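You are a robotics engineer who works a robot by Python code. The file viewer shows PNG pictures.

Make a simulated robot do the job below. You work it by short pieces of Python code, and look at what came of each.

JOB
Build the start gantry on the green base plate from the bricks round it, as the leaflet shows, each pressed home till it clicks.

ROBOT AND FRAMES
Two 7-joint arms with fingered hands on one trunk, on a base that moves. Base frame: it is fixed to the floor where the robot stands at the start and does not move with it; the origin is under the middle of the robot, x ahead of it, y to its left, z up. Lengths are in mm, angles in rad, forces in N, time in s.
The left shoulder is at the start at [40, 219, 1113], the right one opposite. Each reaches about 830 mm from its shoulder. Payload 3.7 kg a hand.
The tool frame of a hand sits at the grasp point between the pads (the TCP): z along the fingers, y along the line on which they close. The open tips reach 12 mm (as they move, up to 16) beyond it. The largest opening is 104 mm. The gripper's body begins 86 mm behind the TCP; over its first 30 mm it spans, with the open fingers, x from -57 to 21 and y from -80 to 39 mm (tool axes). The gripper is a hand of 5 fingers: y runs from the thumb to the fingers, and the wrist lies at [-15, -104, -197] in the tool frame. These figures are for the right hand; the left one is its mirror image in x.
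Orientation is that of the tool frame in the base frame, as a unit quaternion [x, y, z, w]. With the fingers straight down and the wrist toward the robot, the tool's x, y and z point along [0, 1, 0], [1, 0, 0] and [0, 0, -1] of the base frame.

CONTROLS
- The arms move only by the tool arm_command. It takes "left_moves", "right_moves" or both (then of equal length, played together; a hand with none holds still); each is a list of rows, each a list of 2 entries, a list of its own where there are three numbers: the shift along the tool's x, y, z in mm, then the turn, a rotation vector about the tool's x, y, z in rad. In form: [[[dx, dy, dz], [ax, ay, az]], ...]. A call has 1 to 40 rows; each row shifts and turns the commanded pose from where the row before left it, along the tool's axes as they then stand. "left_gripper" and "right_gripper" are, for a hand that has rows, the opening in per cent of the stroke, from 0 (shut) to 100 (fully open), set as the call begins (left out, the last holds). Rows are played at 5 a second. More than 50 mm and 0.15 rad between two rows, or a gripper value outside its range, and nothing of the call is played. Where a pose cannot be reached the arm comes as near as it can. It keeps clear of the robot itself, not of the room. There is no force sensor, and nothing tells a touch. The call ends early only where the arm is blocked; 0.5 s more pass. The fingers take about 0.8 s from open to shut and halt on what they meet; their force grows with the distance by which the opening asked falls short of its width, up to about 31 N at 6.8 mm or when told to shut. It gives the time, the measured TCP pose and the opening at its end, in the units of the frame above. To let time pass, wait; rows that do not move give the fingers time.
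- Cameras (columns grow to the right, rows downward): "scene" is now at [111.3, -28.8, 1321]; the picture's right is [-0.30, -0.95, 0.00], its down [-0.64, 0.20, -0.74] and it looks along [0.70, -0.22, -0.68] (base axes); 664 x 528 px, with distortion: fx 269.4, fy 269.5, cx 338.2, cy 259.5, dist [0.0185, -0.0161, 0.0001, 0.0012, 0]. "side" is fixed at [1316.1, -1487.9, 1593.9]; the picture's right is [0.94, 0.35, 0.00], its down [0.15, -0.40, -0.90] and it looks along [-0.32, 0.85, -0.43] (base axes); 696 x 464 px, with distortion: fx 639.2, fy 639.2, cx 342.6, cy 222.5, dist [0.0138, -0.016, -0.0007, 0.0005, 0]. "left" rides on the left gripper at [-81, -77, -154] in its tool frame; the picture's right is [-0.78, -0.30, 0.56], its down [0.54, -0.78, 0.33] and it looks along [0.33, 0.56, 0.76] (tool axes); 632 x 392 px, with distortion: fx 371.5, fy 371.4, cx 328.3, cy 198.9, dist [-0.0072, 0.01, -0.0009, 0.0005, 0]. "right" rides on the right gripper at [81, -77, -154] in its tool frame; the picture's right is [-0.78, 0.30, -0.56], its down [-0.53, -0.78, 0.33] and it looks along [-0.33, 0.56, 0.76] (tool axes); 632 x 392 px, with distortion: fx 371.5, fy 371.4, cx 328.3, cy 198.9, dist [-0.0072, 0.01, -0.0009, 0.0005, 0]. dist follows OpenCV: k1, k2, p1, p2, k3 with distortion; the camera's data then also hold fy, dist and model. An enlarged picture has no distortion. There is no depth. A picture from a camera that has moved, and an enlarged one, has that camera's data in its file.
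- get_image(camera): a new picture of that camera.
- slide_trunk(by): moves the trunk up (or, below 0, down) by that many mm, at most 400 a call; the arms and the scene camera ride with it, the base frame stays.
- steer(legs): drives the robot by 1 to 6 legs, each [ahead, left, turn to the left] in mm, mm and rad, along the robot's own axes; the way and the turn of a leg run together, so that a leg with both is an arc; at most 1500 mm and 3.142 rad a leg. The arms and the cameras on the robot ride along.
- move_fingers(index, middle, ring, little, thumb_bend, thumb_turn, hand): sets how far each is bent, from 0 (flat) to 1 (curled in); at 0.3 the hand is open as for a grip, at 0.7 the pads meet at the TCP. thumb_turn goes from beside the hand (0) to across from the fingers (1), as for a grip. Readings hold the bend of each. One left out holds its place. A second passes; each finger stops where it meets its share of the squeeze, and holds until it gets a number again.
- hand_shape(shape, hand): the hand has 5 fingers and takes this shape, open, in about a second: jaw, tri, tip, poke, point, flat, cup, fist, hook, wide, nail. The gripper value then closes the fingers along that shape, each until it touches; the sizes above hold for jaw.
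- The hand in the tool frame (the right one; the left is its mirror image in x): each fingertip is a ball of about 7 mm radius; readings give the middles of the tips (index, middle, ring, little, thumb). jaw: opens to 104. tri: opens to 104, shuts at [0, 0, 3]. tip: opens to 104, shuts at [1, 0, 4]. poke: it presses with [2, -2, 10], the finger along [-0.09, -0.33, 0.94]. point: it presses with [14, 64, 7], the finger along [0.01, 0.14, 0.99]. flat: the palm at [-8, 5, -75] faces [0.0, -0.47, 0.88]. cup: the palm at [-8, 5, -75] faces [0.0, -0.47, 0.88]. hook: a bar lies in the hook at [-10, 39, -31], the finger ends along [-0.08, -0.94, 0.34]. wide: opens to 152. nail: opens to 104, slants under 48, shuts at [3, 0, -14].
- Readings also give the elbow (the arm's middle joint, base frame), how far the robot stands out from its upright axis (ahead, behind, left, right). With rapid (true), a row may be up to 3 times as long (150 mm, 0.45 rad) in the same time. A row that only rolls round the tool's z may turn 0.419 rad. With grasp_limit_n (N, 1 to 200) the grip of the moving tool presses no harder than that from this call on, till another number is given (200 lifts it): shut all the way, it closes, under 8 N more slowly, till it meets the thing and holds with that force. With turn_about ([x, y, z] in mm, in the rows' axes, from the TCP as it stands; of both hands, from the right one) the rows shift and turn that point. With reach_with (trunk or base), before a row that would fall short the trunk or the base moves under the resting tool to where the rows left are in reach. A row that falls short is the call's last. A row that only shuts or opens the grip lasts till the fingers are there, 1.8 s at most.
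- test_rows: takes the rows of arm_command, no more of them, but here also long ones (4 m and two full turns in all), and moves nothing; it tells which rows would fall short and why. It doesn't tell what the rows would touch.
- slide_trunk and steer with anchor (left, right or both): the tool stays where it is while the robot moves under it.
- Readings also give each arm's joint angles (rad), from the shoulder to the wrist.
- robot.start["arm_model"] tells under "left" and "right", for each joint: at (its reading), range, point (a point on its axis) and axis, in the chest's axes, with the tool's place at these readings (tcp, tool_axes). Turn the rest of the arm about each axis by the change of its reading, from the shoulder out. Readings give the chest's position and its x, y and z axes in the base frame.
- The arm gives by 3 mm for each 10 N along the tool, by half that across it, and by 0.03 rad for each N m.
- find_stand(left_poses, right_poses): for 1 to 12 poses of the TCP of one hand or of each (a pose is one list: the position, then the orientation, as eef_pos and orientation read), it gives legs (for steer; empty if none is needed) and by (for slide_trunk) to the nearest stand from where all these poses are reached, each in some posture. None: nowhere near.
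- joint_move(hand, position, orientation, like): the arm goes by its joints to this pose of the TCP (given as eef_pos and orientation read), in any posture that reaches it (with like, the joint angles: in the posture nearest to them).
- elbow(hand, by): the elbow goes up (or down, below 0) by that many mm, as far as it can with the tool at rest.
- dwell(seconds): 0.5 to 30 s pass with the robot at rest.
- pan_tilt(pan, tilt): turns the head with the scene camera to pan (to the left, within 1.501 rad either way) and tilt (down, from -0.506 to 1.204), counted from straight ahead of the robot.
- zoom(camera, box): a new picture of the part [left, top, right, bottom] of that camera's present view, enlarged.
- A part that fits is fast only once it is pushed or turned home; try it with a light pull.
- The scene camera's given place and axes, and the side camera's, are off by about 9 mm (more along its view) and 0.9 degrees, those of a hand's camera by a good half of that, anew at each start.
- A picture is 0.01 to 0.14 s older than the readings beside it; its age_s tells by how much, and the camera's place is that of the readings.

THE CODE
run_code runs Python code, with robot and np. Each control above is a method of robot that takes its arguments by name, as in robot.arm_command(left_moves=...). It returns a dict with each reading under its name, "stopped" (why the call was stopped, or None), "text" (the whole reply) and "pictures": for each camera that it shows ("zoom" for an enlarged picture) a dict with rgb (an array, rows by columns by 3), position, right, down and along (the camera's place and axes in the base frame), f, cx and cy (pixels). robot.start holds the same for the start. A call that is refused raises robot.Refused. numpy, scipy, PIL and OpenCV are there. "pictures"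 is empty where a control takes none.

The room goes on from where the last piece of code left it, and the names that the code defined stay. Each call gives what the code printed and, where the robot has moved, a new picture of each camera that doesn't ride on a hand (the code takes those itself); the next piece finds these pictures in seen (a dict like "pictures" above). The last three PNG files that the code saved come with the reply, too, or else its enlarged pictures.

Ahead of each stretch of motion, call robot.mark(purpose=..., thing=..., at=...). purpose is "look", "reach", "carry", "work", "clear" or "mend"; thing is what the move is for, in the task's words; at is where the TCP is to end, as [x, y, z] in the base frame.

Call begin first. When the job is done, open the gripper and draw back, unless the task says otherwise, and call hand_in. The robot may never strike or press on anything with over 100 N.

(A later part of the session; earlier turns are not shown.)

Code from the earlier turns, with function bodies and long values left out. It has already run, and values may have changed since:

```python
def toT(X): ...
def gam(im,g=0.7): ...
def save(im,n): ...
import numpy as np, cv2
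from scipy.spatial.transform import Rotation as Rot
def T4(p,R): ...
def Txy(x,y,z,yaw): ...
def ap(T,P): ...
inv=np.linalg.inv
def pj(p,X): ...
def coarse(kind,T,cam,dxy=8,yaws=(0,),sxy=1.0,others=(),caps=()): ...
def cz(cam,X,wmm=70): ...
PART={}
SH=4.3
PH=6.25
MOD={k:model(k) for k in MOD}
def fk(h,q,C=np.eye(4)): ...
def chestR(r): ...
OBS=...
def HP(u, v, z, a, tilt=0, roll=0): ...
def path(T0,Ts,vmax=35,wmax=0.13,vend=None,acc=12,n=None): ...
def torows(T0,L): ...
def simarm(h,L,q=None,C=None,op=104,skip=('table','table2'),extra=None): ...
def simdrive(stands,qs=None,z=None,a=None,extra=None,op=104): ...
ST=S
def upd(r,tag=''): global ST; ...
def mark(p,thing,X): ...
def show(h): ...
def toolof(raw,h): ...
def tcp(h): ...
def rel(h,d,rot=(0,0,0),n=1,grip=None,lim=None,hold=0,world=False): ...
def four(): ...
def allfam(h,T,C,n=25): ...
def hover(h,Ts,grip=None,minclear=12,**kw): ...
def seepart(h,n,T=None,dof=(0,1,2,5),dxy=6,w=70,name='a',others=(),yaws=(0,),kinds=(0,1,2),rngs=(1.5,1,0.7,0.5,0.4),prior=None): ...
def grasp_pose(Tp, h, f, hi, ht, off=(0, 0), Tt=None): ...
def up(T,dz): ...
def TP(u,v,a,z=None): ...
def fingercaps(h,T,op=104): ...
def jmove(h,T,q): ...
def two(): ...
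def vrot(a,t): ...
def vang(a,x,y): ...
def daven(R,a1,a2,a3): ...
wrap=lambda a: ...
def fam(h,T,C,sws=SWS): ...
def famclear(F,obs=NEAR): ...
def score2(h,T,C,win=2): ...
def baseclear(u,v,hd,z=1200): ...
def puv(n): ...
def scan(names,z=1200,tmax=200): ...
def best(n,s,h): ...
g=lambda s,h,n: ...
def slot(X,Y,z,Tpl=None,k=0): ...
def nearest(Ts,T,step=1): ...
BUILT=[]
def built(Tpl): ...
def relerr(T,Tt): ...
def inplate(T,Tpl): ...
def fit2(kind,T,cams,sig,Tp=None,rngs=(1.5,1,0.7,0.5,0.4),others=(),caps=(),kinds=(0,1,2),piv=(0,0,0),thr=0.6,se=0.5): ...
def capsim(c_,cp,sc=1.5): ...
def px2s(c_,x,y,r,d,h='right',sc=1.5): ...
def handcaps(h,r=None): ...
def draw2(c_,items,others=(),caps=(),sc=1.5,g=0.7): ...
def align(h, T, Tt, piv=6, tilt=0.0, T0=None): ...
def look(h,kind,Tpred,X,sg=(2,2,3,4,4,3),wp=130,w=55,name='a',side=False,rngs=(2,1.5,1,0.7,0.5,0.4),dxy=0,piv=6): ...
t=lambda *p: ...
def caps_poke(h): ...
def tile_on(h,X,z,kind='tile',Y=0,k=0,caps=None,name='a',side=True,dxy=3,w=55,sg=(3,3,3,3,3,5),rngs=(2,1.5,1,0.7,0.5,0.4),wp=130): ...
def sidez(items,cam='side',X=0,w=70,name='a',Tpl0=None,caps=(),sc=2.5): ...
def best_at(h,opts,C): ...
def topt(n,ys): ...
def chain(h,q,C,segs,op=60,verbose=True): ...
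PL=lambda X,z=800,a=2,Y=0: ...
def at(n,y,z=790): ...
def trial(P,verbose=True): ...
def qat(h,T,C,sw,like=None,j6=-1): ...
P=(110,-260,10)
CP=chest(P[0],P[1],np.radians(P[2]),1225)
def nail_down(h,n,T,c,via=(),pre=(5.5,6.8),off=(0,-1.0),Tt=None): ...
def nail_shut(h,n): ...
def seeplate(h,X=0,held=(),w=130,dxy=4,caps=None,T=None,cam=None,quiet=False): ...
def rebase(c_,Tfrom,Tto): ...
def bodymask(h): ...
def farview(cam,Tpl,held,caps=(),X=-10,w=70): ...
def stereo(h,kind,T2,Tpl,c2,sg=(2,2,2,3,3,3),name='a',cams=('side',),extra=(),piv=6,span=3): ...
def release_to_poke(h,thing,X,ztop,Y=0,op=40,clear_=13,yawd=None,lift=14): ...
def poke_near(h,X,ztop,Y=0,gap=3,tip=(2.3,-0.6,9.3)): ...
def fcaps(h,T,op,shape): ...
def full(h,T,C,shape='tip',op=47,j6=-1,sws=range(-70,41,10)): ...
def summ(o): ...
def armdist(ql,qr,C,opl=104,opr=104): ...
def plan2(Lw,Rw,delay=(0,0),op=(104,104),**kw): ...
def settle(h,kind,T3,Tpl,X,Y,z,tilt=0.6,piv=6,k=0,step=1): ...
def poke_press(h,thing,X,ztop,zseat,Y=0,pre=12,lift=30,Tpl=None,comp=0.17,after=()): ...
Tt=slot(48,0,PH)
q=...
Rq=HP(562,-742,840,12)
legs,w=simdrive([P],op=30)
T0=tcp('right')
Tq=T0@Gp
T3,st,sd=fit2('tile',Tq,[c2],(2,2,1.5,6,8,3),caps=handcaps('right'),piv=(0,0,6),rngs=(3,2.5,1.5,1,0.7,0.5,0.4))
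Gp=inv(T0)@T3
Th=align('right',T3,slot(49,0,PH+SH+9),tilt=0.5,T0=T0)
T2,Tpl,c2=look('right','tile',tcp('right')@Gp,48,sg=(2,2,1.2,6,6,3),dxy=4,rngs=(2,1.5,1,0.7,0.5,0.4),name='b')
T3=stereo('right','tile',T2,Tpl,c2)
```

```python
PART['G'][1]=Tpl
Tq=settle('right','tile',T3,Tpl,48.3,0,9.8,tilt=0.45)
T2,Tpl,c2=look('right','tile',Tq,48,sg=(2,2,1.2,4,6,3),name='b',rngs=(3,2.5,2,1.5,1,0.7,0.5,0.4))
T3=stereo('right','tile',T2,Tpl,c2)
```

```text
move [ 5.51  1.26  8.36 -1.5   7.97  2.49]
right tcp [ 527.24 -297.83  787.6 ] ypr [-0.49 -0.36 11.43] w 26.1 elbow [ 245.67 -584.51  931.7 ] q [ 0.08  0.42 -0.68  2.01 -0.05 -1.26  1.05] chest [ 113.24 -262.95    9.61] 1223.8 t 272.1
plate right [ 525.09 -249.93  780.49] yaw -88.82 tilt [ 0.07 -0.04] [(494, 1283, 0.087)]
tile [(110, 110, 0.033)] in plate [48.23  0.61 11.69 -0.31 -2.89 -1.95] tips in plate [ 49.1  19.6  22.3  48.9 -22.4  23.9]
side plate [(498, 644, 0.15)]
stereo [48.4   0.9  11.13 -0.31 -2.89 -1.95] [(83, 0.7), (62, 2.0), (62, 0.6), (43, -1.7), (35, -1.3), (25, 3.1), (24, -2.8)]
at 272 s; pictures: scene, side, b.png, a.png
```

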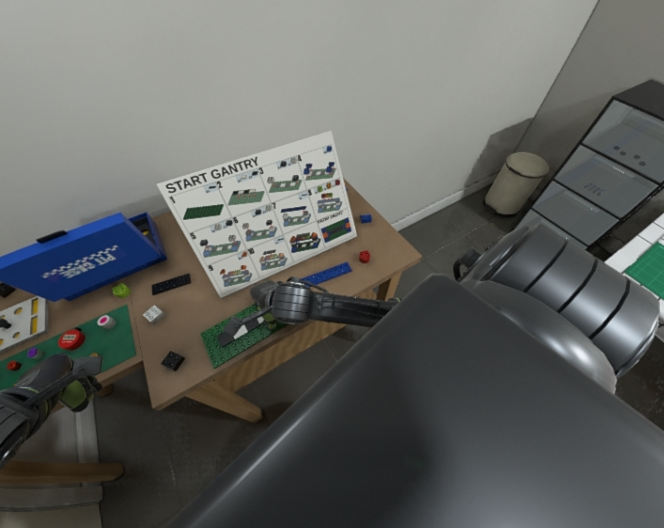

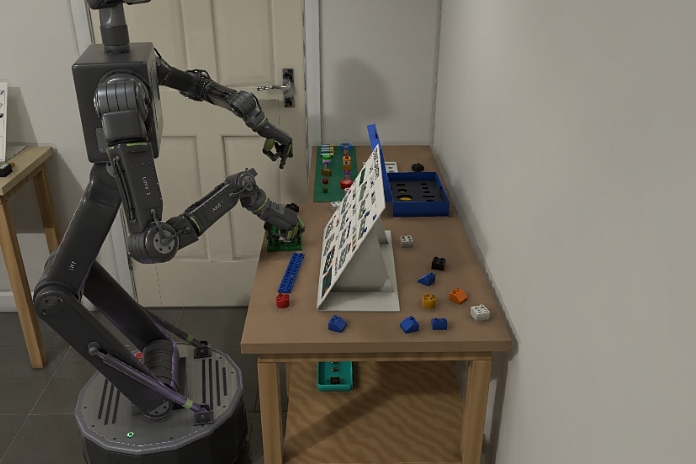

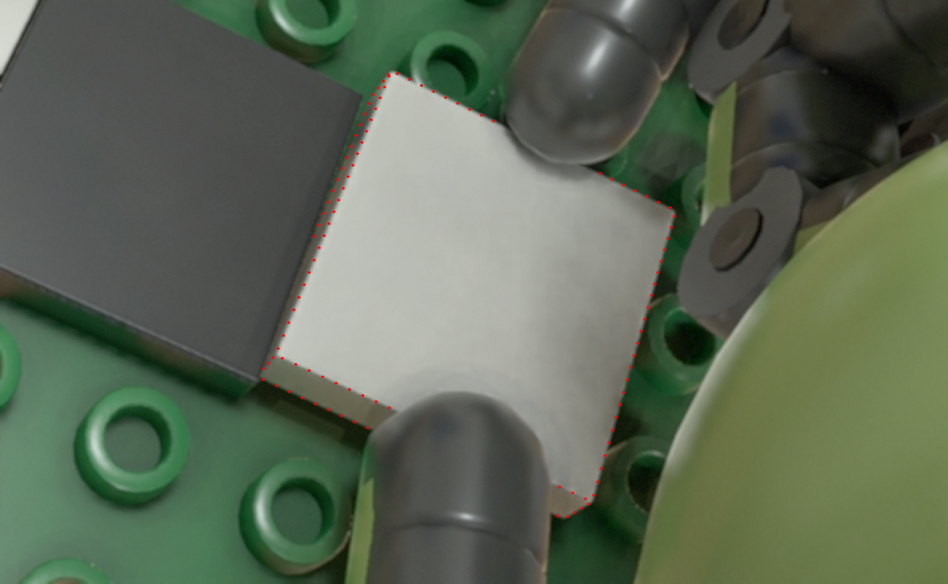

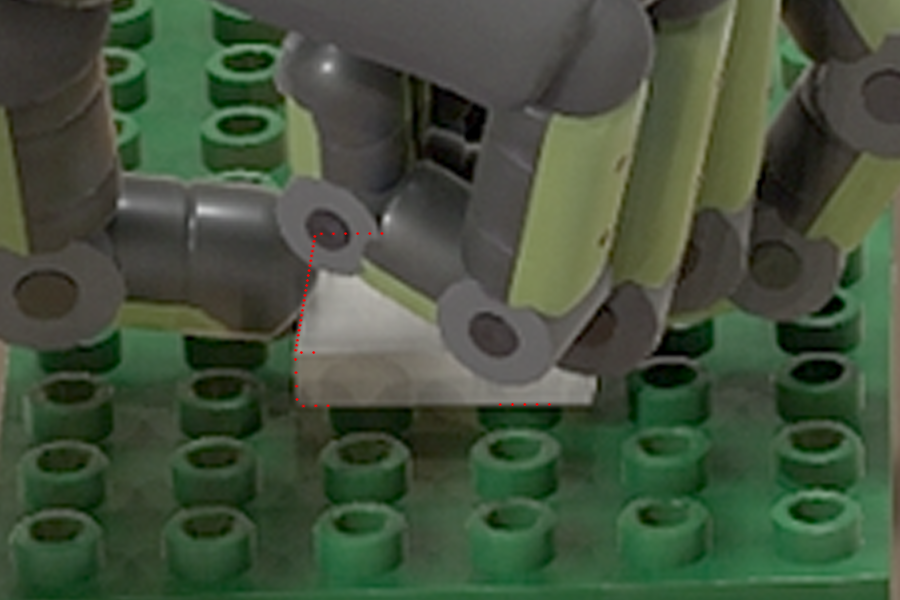

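```python
PART['G'][1]=Tpl
T0=tcp('right');Tt=nearest(slot(48.1,0,9.7,Tpl),T3);Tn=align('right',T3,Tt,tilt=0,T0=T0);print(relerr(Tn,T0));Gt=inv(T0)@T3
upd(robot.arm_command(right_moves=torows(T0,[up(Tn,1.2),Tn])),'go');show('right')
Tq=tcp('right')@Gt;Tq=T4(ap(Tq,[0,0,6])-Tt[:3,:3]@[0,0,6],Tt[:3,:3])
T2,Tpl,c2=look('right','tile',Tq,48,sg=(2,2,1.2,4,6,3),name='b',rngs=(2,1.5,1,0.7,0.5,0.4))
T3=stereo('right','tile',T2,Tpl,c2)
```

```text
[-0.33 -0.94  1.38  0.39  0.01 -1.91]
right tcp [ 525.47 -296.1   786.2 ] ypr [ 1.39 -0.65 11.49] w 26.1 elbow [ 248.62 -588.58  933.  ] q [ 0.08  0.44 -0.68  2.01 -0.03 -1.24  1.03] chest [ 113.18 -263.36    9.61] 1223.8 t 272.8
plate right [ 525.26 -248.19  779.92] yaw -88.81 tilt [ 0.1 -0.1] [(482, 1269, 0.095)]
tile [(96, 96, 0.026)] in plate [48.08 -0.19 10.48 -0.05 -1.07 -0.11] tips in plate [ 48.5  18.8  21.1  49.6 -23.3  22.5]
side plate [(500, 638, 0.153)]
stereo [48.14 -0.07 10.27 -0.05 -1.07 -0.11] [(88, 0.2), (85, 0.3), (63, 2.4), (48, -1.9), (41, 2.8), (29, -3.0), (20, -1.0)]
at 273 s; pictures: scene, side, b.png, a.png
```

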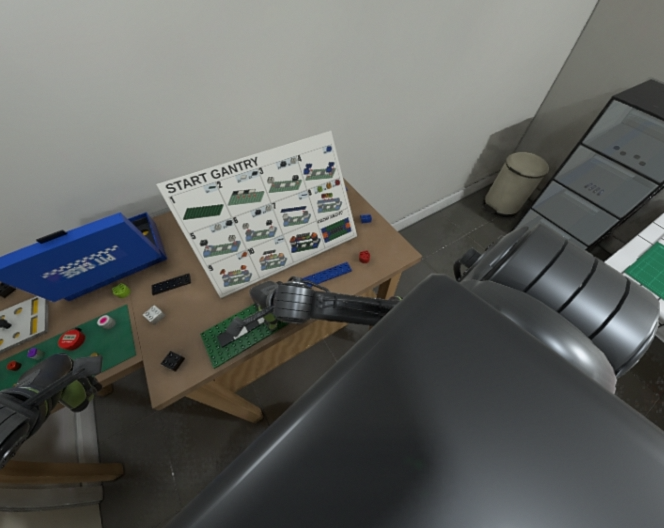

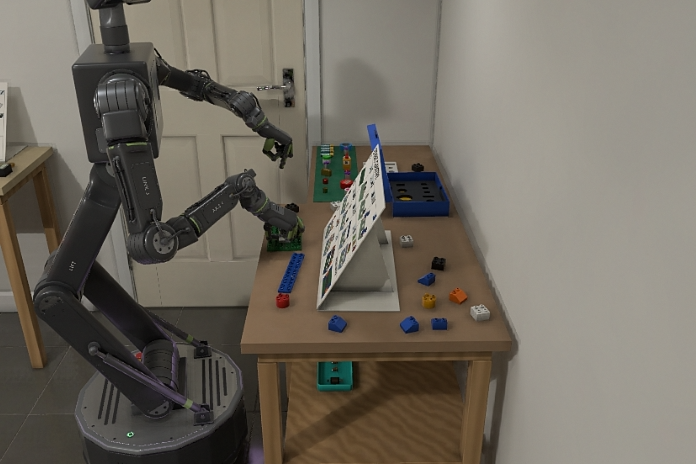

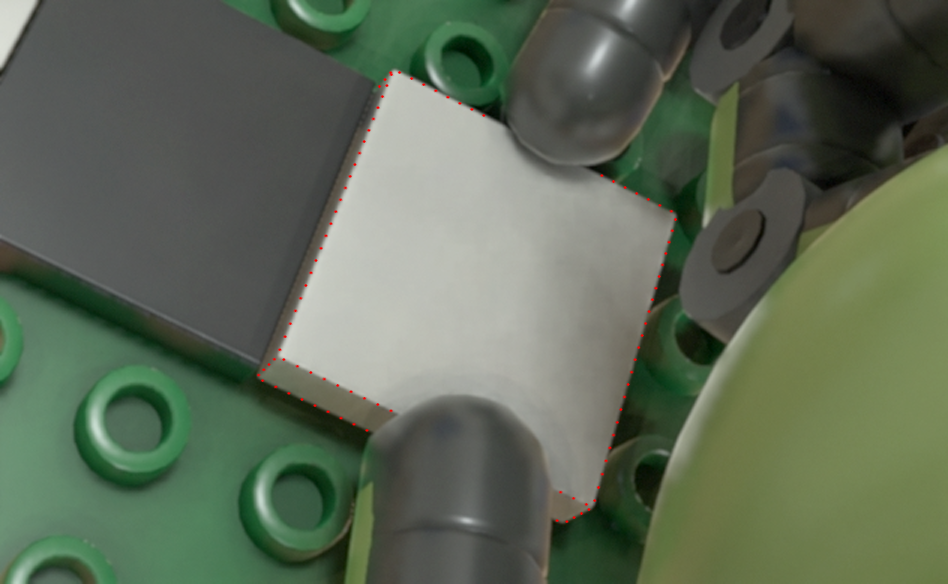

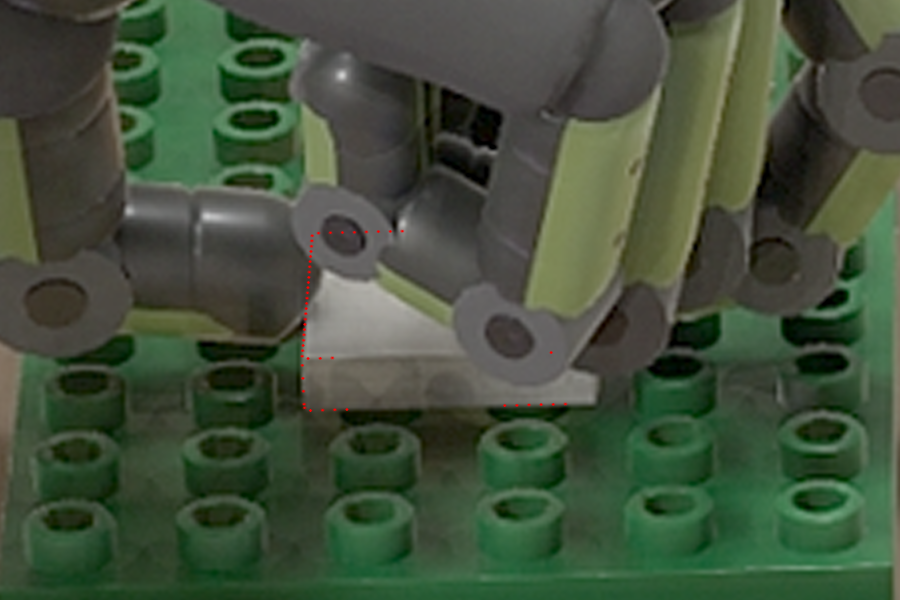

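```python
PART['G'][1]=Tpl
release_to_poke('right','white tile',48,16.4,yawd=1.3)
T3,Tpl,c2=tile_on('right',48,10.2,side=False,name='b')
T4_=stereo('right','tile',T3,Tpl,c2,name=None);e=inplate(T4_,Tpl)
if abs(e[0]-48)<0.45 and abs(e[1])<0.45 and e[2]<10.5 and abs(e[5])<1:
    poke_press('right','white tile',48,16.3,12.8,lift=35)
    c_,Tp=sidez([('tile',Txy(48,0,6.6,0))],X=-10,caps=bodymask('right'),sc=1.5)
```

```text
right tcp [ 525.58 -298.43  817.6 ] ypr [1.32 0.32 0.07] w 0.1 elbow [ 276.26 -558.14  933.8 ] q [ 0.2   0.36 -0.75  2.05 -0.11 -1.56  0.94] chest [ 113.37 -262.9     9.61] 1223.8 t 276.4
[1.9, 3.9, 4.1]
plate right [ 524.85 -249.36  781.07] yaw -88.79 tilt [ 0.1  -0.21] [(571, 1488, 0.096)]
tile [(100, 106, 0.024)] in plate [47.78 -0.37 10.89  0.05 -0.28 -0.08] tips [47.7  4.  33.9 38.7  0.9 76.1] tcp [49.62  0.1  38.01]
side plate [(996, 1129, 0.111)]
stereo [48.15  0.01 10.04  0.05 -0.28 -0.08] [(361, 1.0), (164, 2.6), (93, -3.2), (87, -0.8), (75, -1.9), (66, 0.3), (55, 2.0)]
tip in plate [47.5  -0.44 28.71]
right tcp [ 527.62 -298.21  835.9 ] ypr [1.32 0.32 0.07] w 0.1 elbow [ 286.19 -554.41  933.1 ] q [ 0.23  0.35 -0.75  2.09 -0.09 -1.62  0.93] chest [ 113.5  -262.85    9.61] 1223.4 t 279.5
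side plate [(1257, 1370, 0.108)] [ 524.58 -246.98  779.36]
   tile [(128, 157, 0.155)] [48.   -0.    6.56] 0.13640720990786165
at 279 s; pictures: scene, side, b.png, a.png
```

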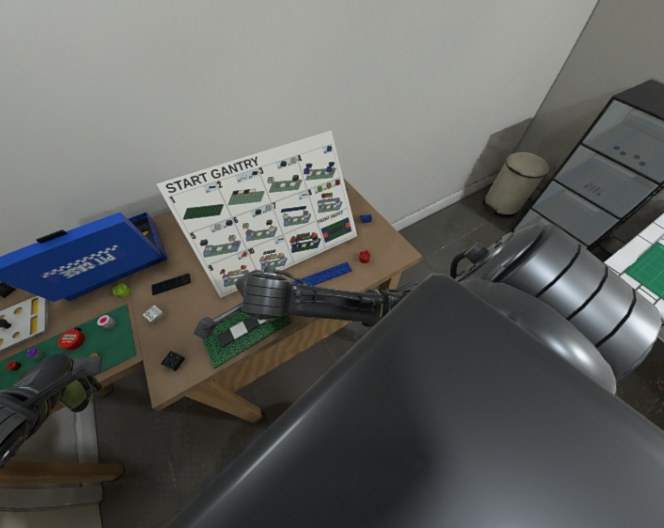

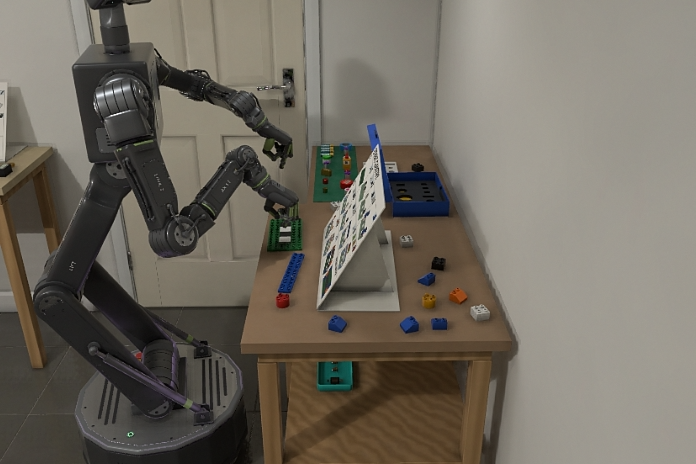

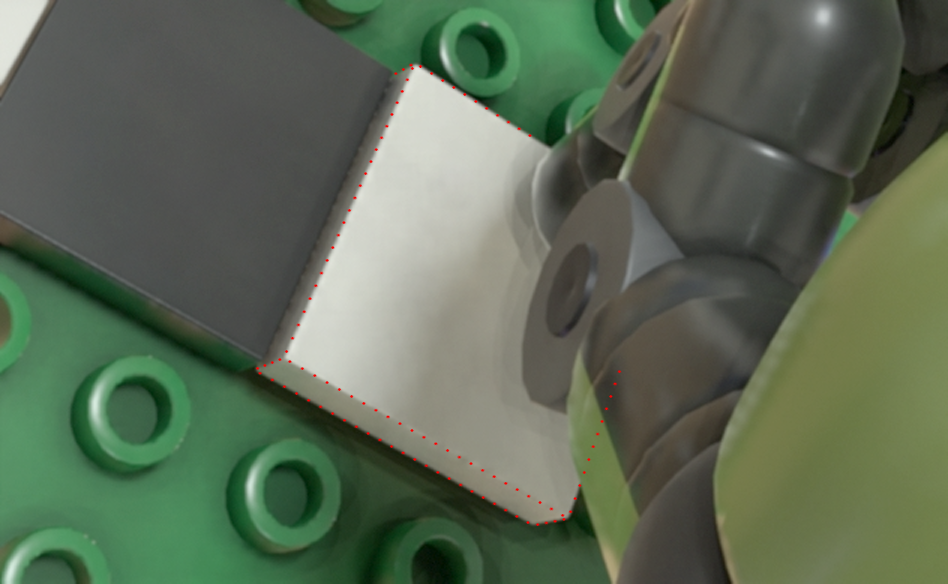

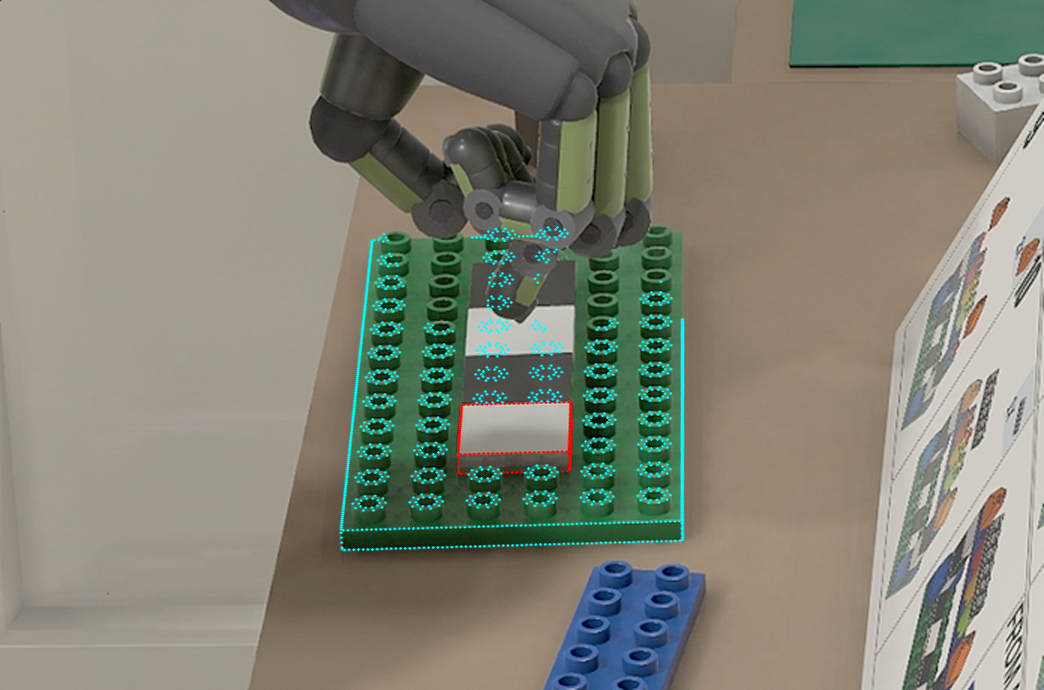

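```python
BUILT.append(('WTB',Txy(48,0,6.4,0)))
Tpl,c1=seeplate('right',48,caps=caps_poke('right'));PART['G'][1]=Tpl;PU,PV,_=puv('G')
print(OBS['clutter'])
cs=cz('scene',TP(700,20,0)[:3,3]+[0,0,15],150);im=gam(cs['rgb'],0.7).copy()
for u in range(640,780,20):
    for v in range(-40,80,20):
        p_=pj(cs,TP(u,v,0)[:3,3]);cv2.circle(im,(int(p_[0]),int(p_[1])),2,(255,0,0) if (u==700 or v==0) else (255,255,0),-1)
save(im,'a')
FT=np.array([[0,30,4.5],[0,-31,3.4]])
TgW=grasp_pose(PART['W1'][1],'left',FT,13,13,Tt=HP(0,0,0,22));print(toT(TgW[:3,3]))
Rpre=HP(485,-505,850,12)
mv,Qs=plan2([HP(610,-50,880,20),up(TgW,45)],[Rpre],vmax=35)
```

```text
plate right [ 524.71 -248.24  780.09] yaw -88.79 tilt [ 0.24 -0.16] [(639, 1542, 0.094)]
(array([[  0.92,  -0.39,   0.  , 531.36],
       [  0.39,   0.92,   0.  , 515.08],
       [  0.  ,   0.  ,   1.  , 815.5 ],
       [  0.  ,   0.  ,   0.  ,   1.  ]]), array([ 80. , 262.5,  34.5]))
[679.4  -72.82 797.04]
left 9 {'q': array([ 0.96,  0.34, -1.24,  1.36,  0.37, -1.29,  1.24]), 'err': np.float64(0.0), 'margin': np.float64(0.36), 'sw': -25, 'worst': [(12, 'clutter', 'fing', 7), (56, 'lid', 'fing', 7), (89, 'leaf', 'cam', 7)]}
right 9 {'q': array([-0.41,  1.19, -0.18,  2.34,  0.37, -0.97,  0.94]), 'err': np.float64(0.1), 'margin': np.float64(0.17), 'sw': -4, 'worst': [(52, 'leaf', 'fing', 0), (136, 'supL', 'fing', 0), (165, 'supR', 'fing', 8)]}
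arms apart 84
at 279 s; pictures: a.png
```

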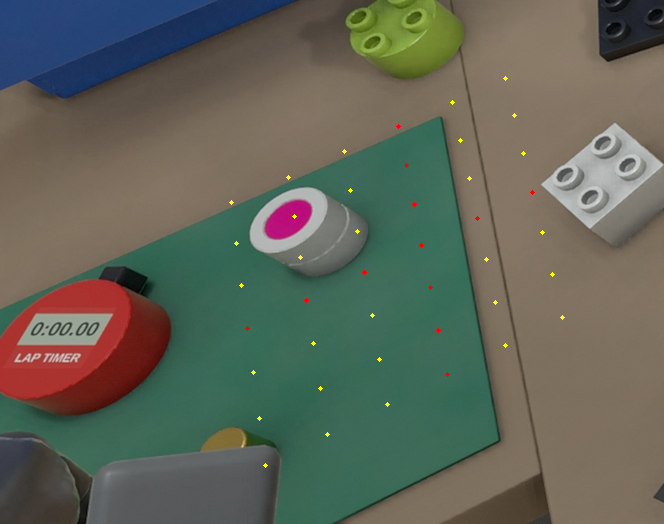

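```python
mark('reach','white brick',TgW[:3,3])
upd(robot.hand_shape(shape='tip',hand='left'))
mv,Qs=plan2([HP(610,-50,880,20),up(TgW,40)],[Rpre],vmax=35)
upd(robot.arm_command(left_gripper=47,**mv),'go');show('left');show('right');print(np.array(ST['left_fingertips'])[[0,4]].ravel())
T,c,G=seepart('left','W1',dof=(0,1,5),w=70)
Tz,st,sd=fit2('brick',T,[c],(3,3,5,0.01,0.01,3),caps=handcaps('left'));print(toT(Tz[:3,3]),st,sd)
```

```text
left 9 {'q': array([ 0.96,  0.34, -1.24,  1.35,  0.37, -1.28,  1.25]), 'err': np.float64(0.0), 'margin': np.float64(0.36), 'sw': -25, 'worst': [(20, 'clutter', 'fing', 7), (61, 'lid', 'fing', 7), (86, 'leaf', 'cam', 7)]}
right 9 {'q': array([-0.41,  1.19, -0.18,  2.34,  0.37, -0.97,  0.94]), 'err': np.float64(0.1), 'margin': np.float64(0.17), 'sw': -4, 'worst': [(52, 'leaf', 'fing', 0), (136, 'supL', 'fing', 0), (165, 'supR', 'fing', 8)]}
arms apart 84
left tcp [678.7  -74.91 839.7 ] ypr [22.16 -1.17 -0.14] w 49.4 elbow [ 347.54   90.4  1054.8 ] q [ 0.96  0.34 -1.24  1.37  0.36 -1.3   1.25] chest [ 112.97 -265.12    9.61] 1224.5 t 284.5
right tcp [ 485.17 -508.26  850.4 ] ypr [12.06  0.    0.26] w 0.1 elbow [ 209.1  -769.36 1112.6 ] q [-0.42  1.22 -0.19  2.35  0.36 -0.96  0.97] chest [ 112.97 -265.12    9.61] 1224.5 t 284.5
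[ -0.8  32.3   4.4   0.  -33.    2.5]
W1 left [679.29 -71.77 780.09] yaw 22.35 tilt [0. 0.] [(256, 280, 0.059)] tips in part [ 31.85  -4.01  55.37 -33.48  -2.96  55.76]
[679.12 -72.09 780.73] [(257, 280, 0.057)] [0.24 0.21 0.55 0.01 0.01 0.23]
at 285 s; pictures: scene, side, a.png
```

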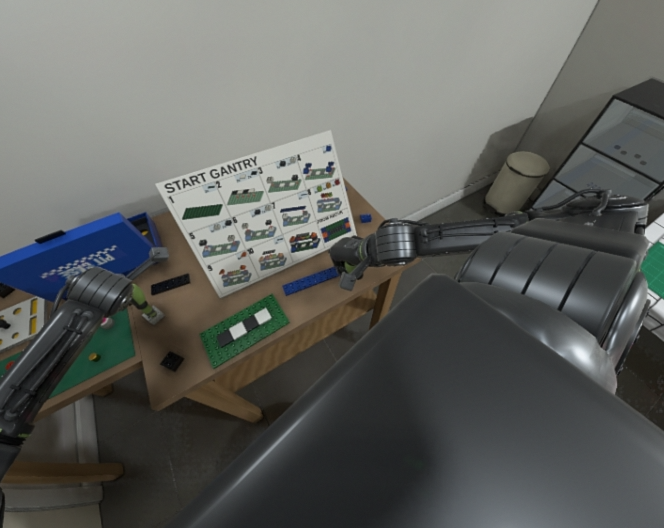

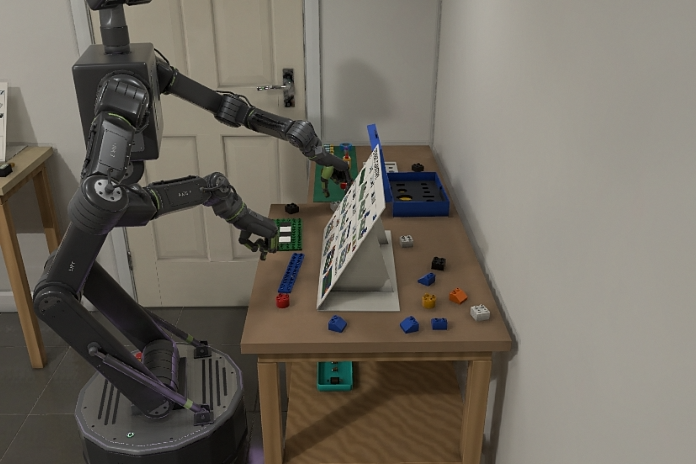

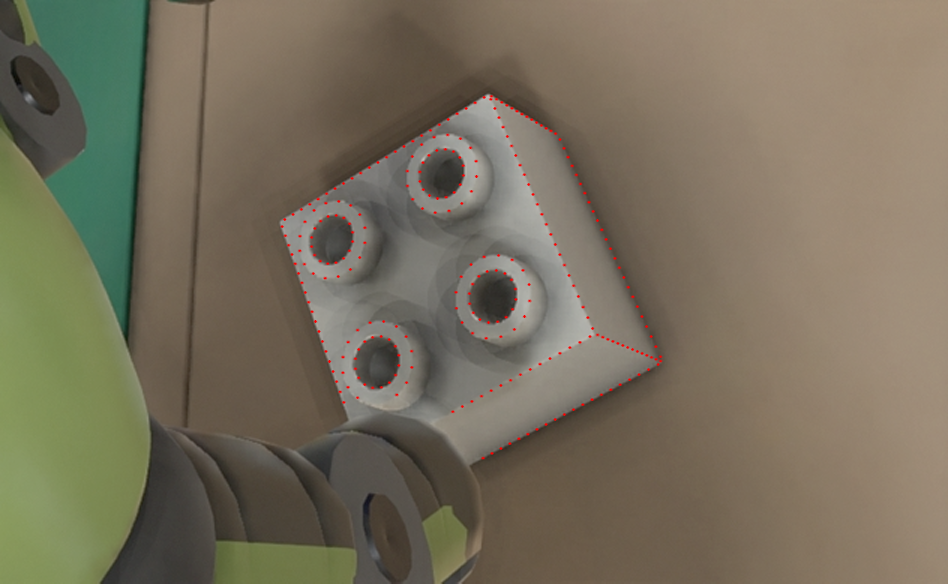

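```python
def tip_down(h,n,T,c,hi=13,ht=13,off=(0,0),via=(),Tt=None):
    PART[n][1]=T;f=np.array(ST[h+'_fingertips'])[[0,4]];s=1 if h=='right' else -1
    f=np.array([[0.3*s,f[0,1],4.5],[0.3*s,f[1,1],3.2]])
    Tg=grasp_pose(T,h,f,hi,ht,off=off,Tt=Tt);T0=toolof(c['raw'],h)
    L=path(T0,list(via)+[up(Tg,22),Tg],vmax=16,acc=6,vend=4);sa=simarm(h,L,op=48);print(len(L),sa)
    assert sa['err']<2 and sa['margin']>0.05
    upd(robot.arm_command(**{h+'_moves':torows(T0,L)}),'go');show(h)
    return seepart(h,n,dof=(0,1,5),dxy=3,w=70)
T2,c2,G2=tip_down('left','W1',T,c,off=(-0.7,0))
```

```text
5 {'q': array([ 0.91,  0.31, -1.26,  1.24,  0.32, -1.18,  1.27]), 'err': np.float64(0.1), 'margin': np.float64(0.71), 'sw': -25, 'worst': [(14, 'clutter', 'fing', 1), (66, 'leg2a', 'fing', 4), (68, 'lid', 'fing', 0)]}
left tcp [676.75 -72.35 795.8 ] ypr [22.16 -1.04  0.18] w 49.4 elbow [ 344.25   80.06 1039.5 ] q [ 0.9   0.32 -1.25  1.27  0.31 -1.19  1.26] chest [ 112.94 -265.21    9.61] 1224.5 t 286.0
W1 left [678.58 -73.7  780.09] yaw 22.25 tilt [0. 0.] [(275, 314, 0.073)] tips in part [ 32.37   0.98  11.55 -32.96   1.9   12.12]
at 286 s; pictures: scene, side, a.png
```

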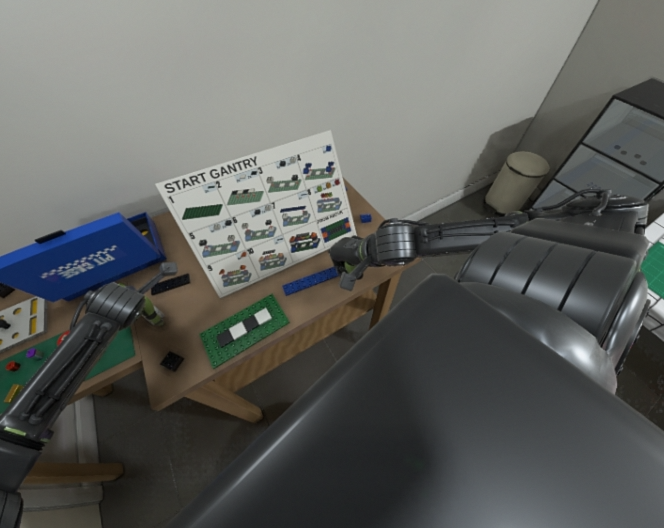

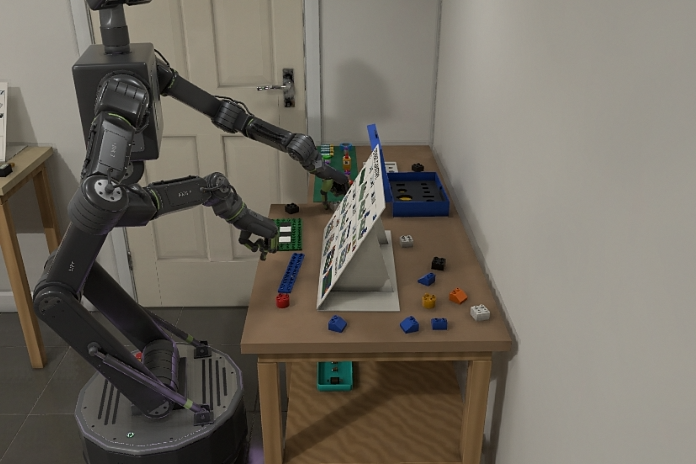

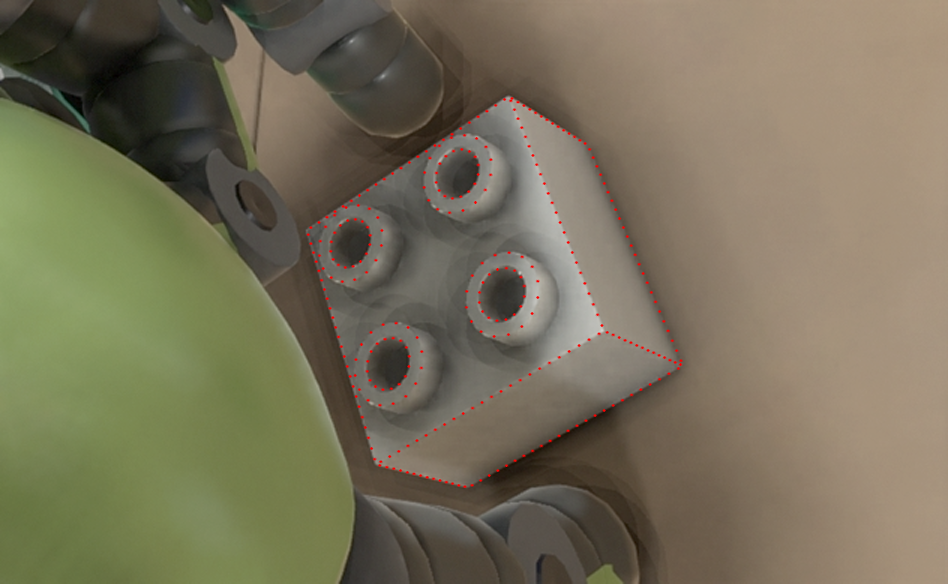

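```python
PART['W1'][1]=T2
rel('left',T2[:3,:3]@[0,-0.8,1.3],world=True,grip=0,lim=20,hold=3);print('w',ST['left_gripper_width'],np.array(ST['left_fingertips'])[[0,4]].ravel())
T2,c2,Gp=seepart('left','W1',dof=(0,1,5),dxy=3,w=70,name=None);assert 24<ST['left_gripper_width']<33
T0=toolof(c2['raw'],'left');Tt=nearest(slot(-81,0,PH),T0@Gp);Th=up(Tt,SH+9)@inv(Gp)
mark('carry','white brick',(Tt@inv(Gp))[:3,3])
hover('left',[up(T0,42),HP(590,-150,842,10),up(Th,24),Th],vmax=28,acc=7,minclear=8)
T2,Tpl,c2=look('left','brick',tcp('left')@Gp,-80,sg=(2,2,1.2,4,6,3),dxy=4,rngs=(2,1.5,1,0.7,0.5,0.4),name='b',piv=13,w=65)
bmr=bodymask('right')
T3=stereo('left','brick',T2,Tpl,c2,extra=bmr,piv=13)
```

```text
w 27.4 [ -0.3  20.8   4.6   0.6 -22.3   3. ]
W1 left [679.51 -72.22 780.09] yaw 22.04 tilt [0. 0.] [(202, 258, 0.103)] tips in part [ 20.88  -0.72  13.61 -22.25   0.16  14.32]
sim 13 {'q': array([ 0.77,  0.46, -1.4 ,  1.91,  0.21, -1.38,  1.28]), 'err': np.float64(0.1), 'margin': np.float64(0.56), 'sw': -27, 'worst': [(14, 'clutter', 'fing', 0), (67, 'lid', 'fing', 2), (72, 'leaf', 'cam', 0)]}
left tcp [ 522.6  -168.08  817.2 ] ypr [ 1.67 -0.67  0.02] w 26.3 elbow [ 297.63  116.17 1020.1 ] q [ 0.78  0.46 -1.41  1.92  0.21 -1.4   1.29] chest [ 111.7  -264.8     9.61] 1223.6 t 290.2
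plate left [ 526.11 -249.09  781.41] yaw -88.56 tilt [-0.18  0.01] [(515, 1512, 0.074)]
brick [(120, 243, 0.126)] in plate [-82.22  -0.57  18.33  -1.74   0.9    1.44] tips in plate [-77.3  19.2  33.4 -78.  -20.9  33.2]
side plate [(914, 1032, 0.111)]
stereo [-81.73  -1.11  19.37  -1.74   0.9    1.44] [(153, -1.3), (138, -1.7), (113, -2.4), (102, 1.0), (102, 1.8), (98, -0.4), (75, 2.9)]
at 290 s; pictures: scene, side, b.png, a.png
```

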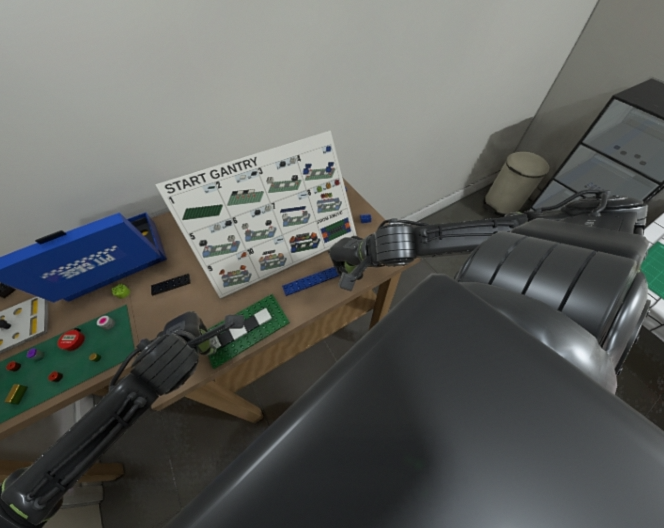

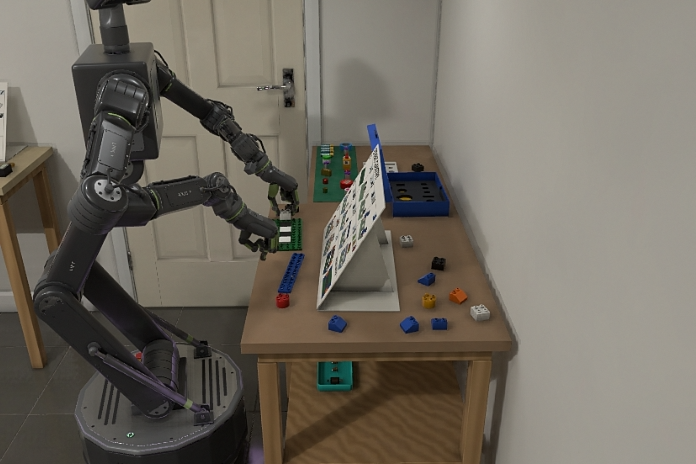

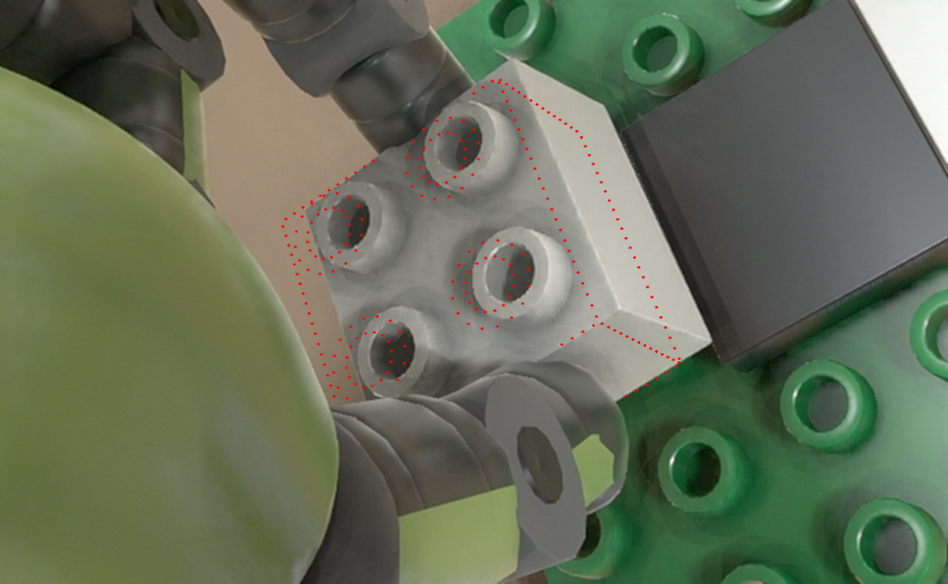

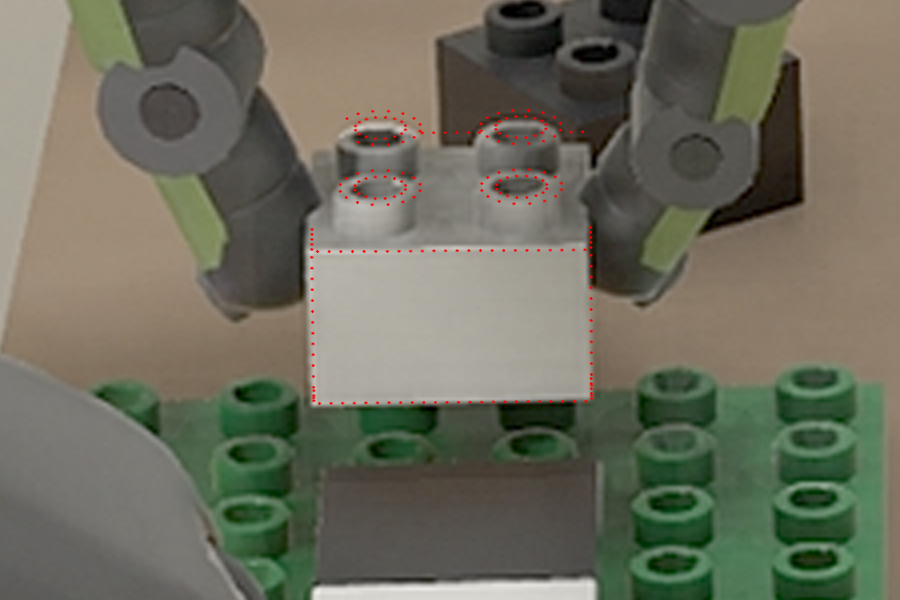

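```python
def fit_held(h,kind,Tq,c2,others=(),cp=None,sg=(3,3,1.5,4,8,3),piv=13,tilts=(0,-5,5,-10,10),good=0.8):
    cp=handcaps(h) if cp is None else cp;Tt=tcp(h);f=ap(Tt,np.array(ST[h+'_fingertips'])[[0,4]]);m=f.mean(0);ax=Tt[:3,1];best=None
    k=np.argmax(np.abs(Tq[:3,:3].T@ax)[:2]);sg=list(sg)
    if k==0: sg[3],sg[4]=sg[4],sg[3]
    for t in tilts:
        R=Rot.from_rotvec(ax*np.radians(t)).as_matrix();T=T4(m+R@(Tq[:3,3]-m),R@Tq[:3,:3])
        T1,s=coarse(kind,T,c2,4,(0,),sxy=0.7,others=others,caps=cp)
        T1,st,sd=fit2(kind,T1,[c2],sg,Tp=T,caps=cp,others=others,piv=(0,0,piv),rngs=(2,1.5,1.2,1,0.7,0.5,0.4))
        sc=st[0][0]/st[0][1]
        if best is None or sc>best[0]: best=(sc,T1,st)
        if sc>good: break
    return best[1],best[2]
def look(h,kind,Tpred,X,sg=(3,3,1.5,4,8,3),wp=130,w=None,name='b',piv=None,tilts=(0,-5,5,-10,10),**kw):
    H=MOD[kind]['h'];piv=(13 if H>10 else 6) if piv is None else piv;w=(65 if H>10 else 55) if w is None else w
    cp=handcaps(h);Tpl,c1=seeplate(h,X,held=[(kind,Tpred)],w=wp);PART['G'][1]=Tpl
    c2=cz(h,ap(Tpred,[0,0,H/2]),w);T2,st=fit_held(h,kind,Tpred,c2,built(Tpl),cp,sg,piv,tilts)
    print(kind,st,'in plate',inplate(T2,Tpl),'tips in plate',ap(inv(Tpl)@tcp(h),np.array(ST[h+'_fingertips'])[[0,4]]).ravel().round(1))
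    if name: save(draw2(c2,[(kind,T2)],others=built(Tpl),caps=cp),name)
    return T2,Tpl,c2
T2,Tpl,c2=look('left','brick',tcp('left')@Gp,-80)
T3=stereo('left','brick',T2,Tpl,c2,extra=bmr,piv=13)
```

```text
plate left [ 526.1  -249.09  781.42] yaw -88.56 tilt [-0.19  0.01] [(517, 1512, 0.076)]
brick [(232, 250, 0.053)] in plate [-77.15  -0.76  19.62  -0.15  -3.68   0.89] tips in plate [-77.3  19.3  33.4 -78.  -20.9  33.2]
side plate [(911, 1031, 0.109)]
stereo [-76.97  -0.96  20.    -0.15  -3.68   0.89] [(279, -0.5), (274, -0.5), (114, -3.3), (103, 3.2), (97, 0.4), (80, 2.0), (74, -1.0)]
at 290 s; pictures: b.png, a.png
```

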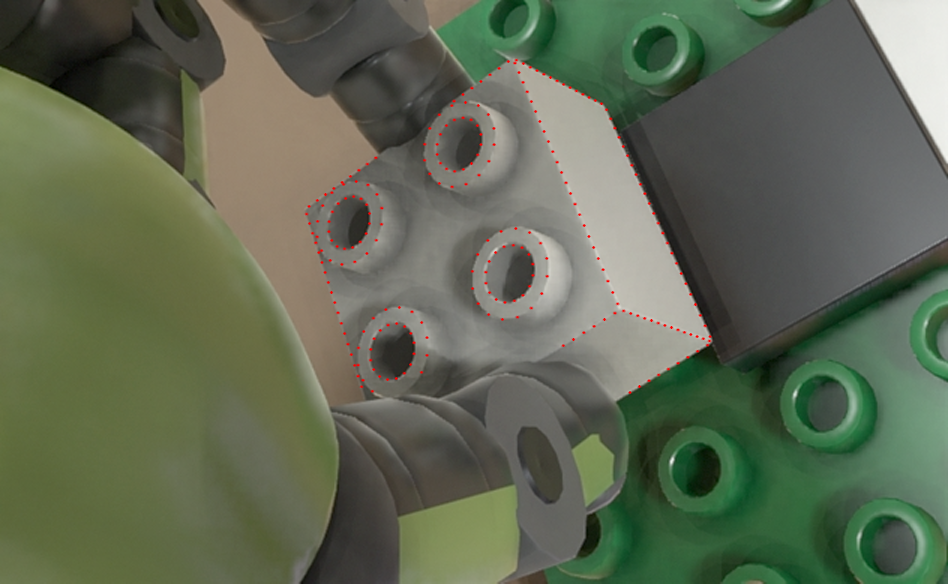

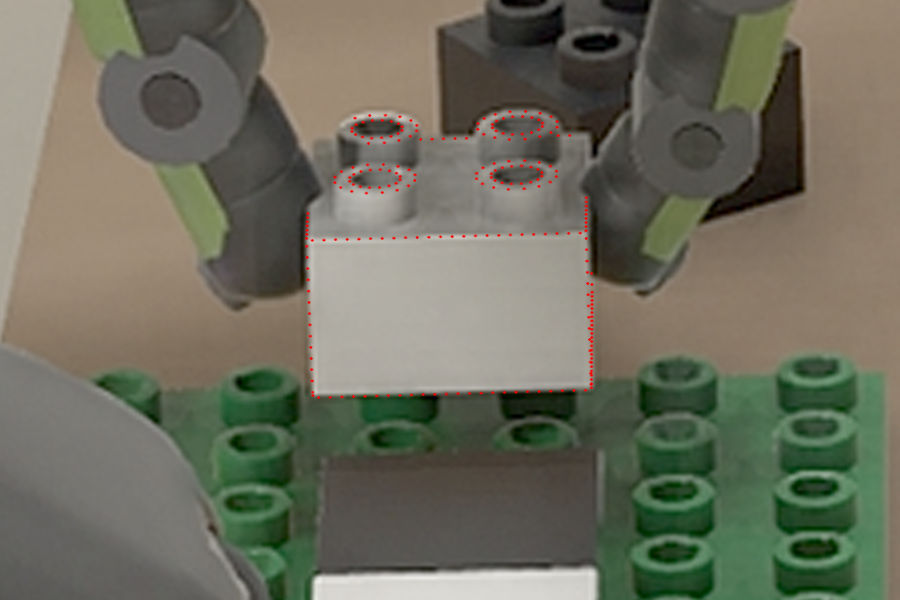

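```python
Tq=settle('left','brick',T3,Tpl,-80.1,0,9.8,tilt=1.0,piv=13)
T2,Tpl,c2=look('left','brick',Tq,-80)
T3=stereo('left','brick',T2,Tpl,c2,extra=bmr,piv=13)
```

```text
move [ 2.12  0.86  9.93 -0.15  3.66  0.94]
left tcp [ 524.41 -165.59  807.  ] ypr [ 0.56 -1.14  3.49] w 26.3 elbow [ 297.98  109.29 1017.8 ] q [ 0.78  0.43 -1.44  1.88  0.18 -1.42  1.27] chest [ 111.61 -264.76    9.61] 1223.6 t 291.2
plate left [ 525.83 -250.19  780.67] yaw -88.64 tilt [-0.15 -0.07] [(493, 1483, 0.073)]
brick [(190, 222, 0.057)] in plate [-79.89   0.26  10.26   0.18  -0.2    0.24] tips in plate [-79.1  20.3  23.9 -80.4 -19.8  23.6]
side plate [(867, 993, 0.104)]
stereo [-79.79   0.15  10.45   0.18  -0.2    0.24] [(204, -0.2), (187, -0.4), (98, -1.6), (95, 3.1), (93, 0.1), (86, -3.0), (77, 1.7)]
at 291 s; pictures: scene, side, b.png, a.png
```

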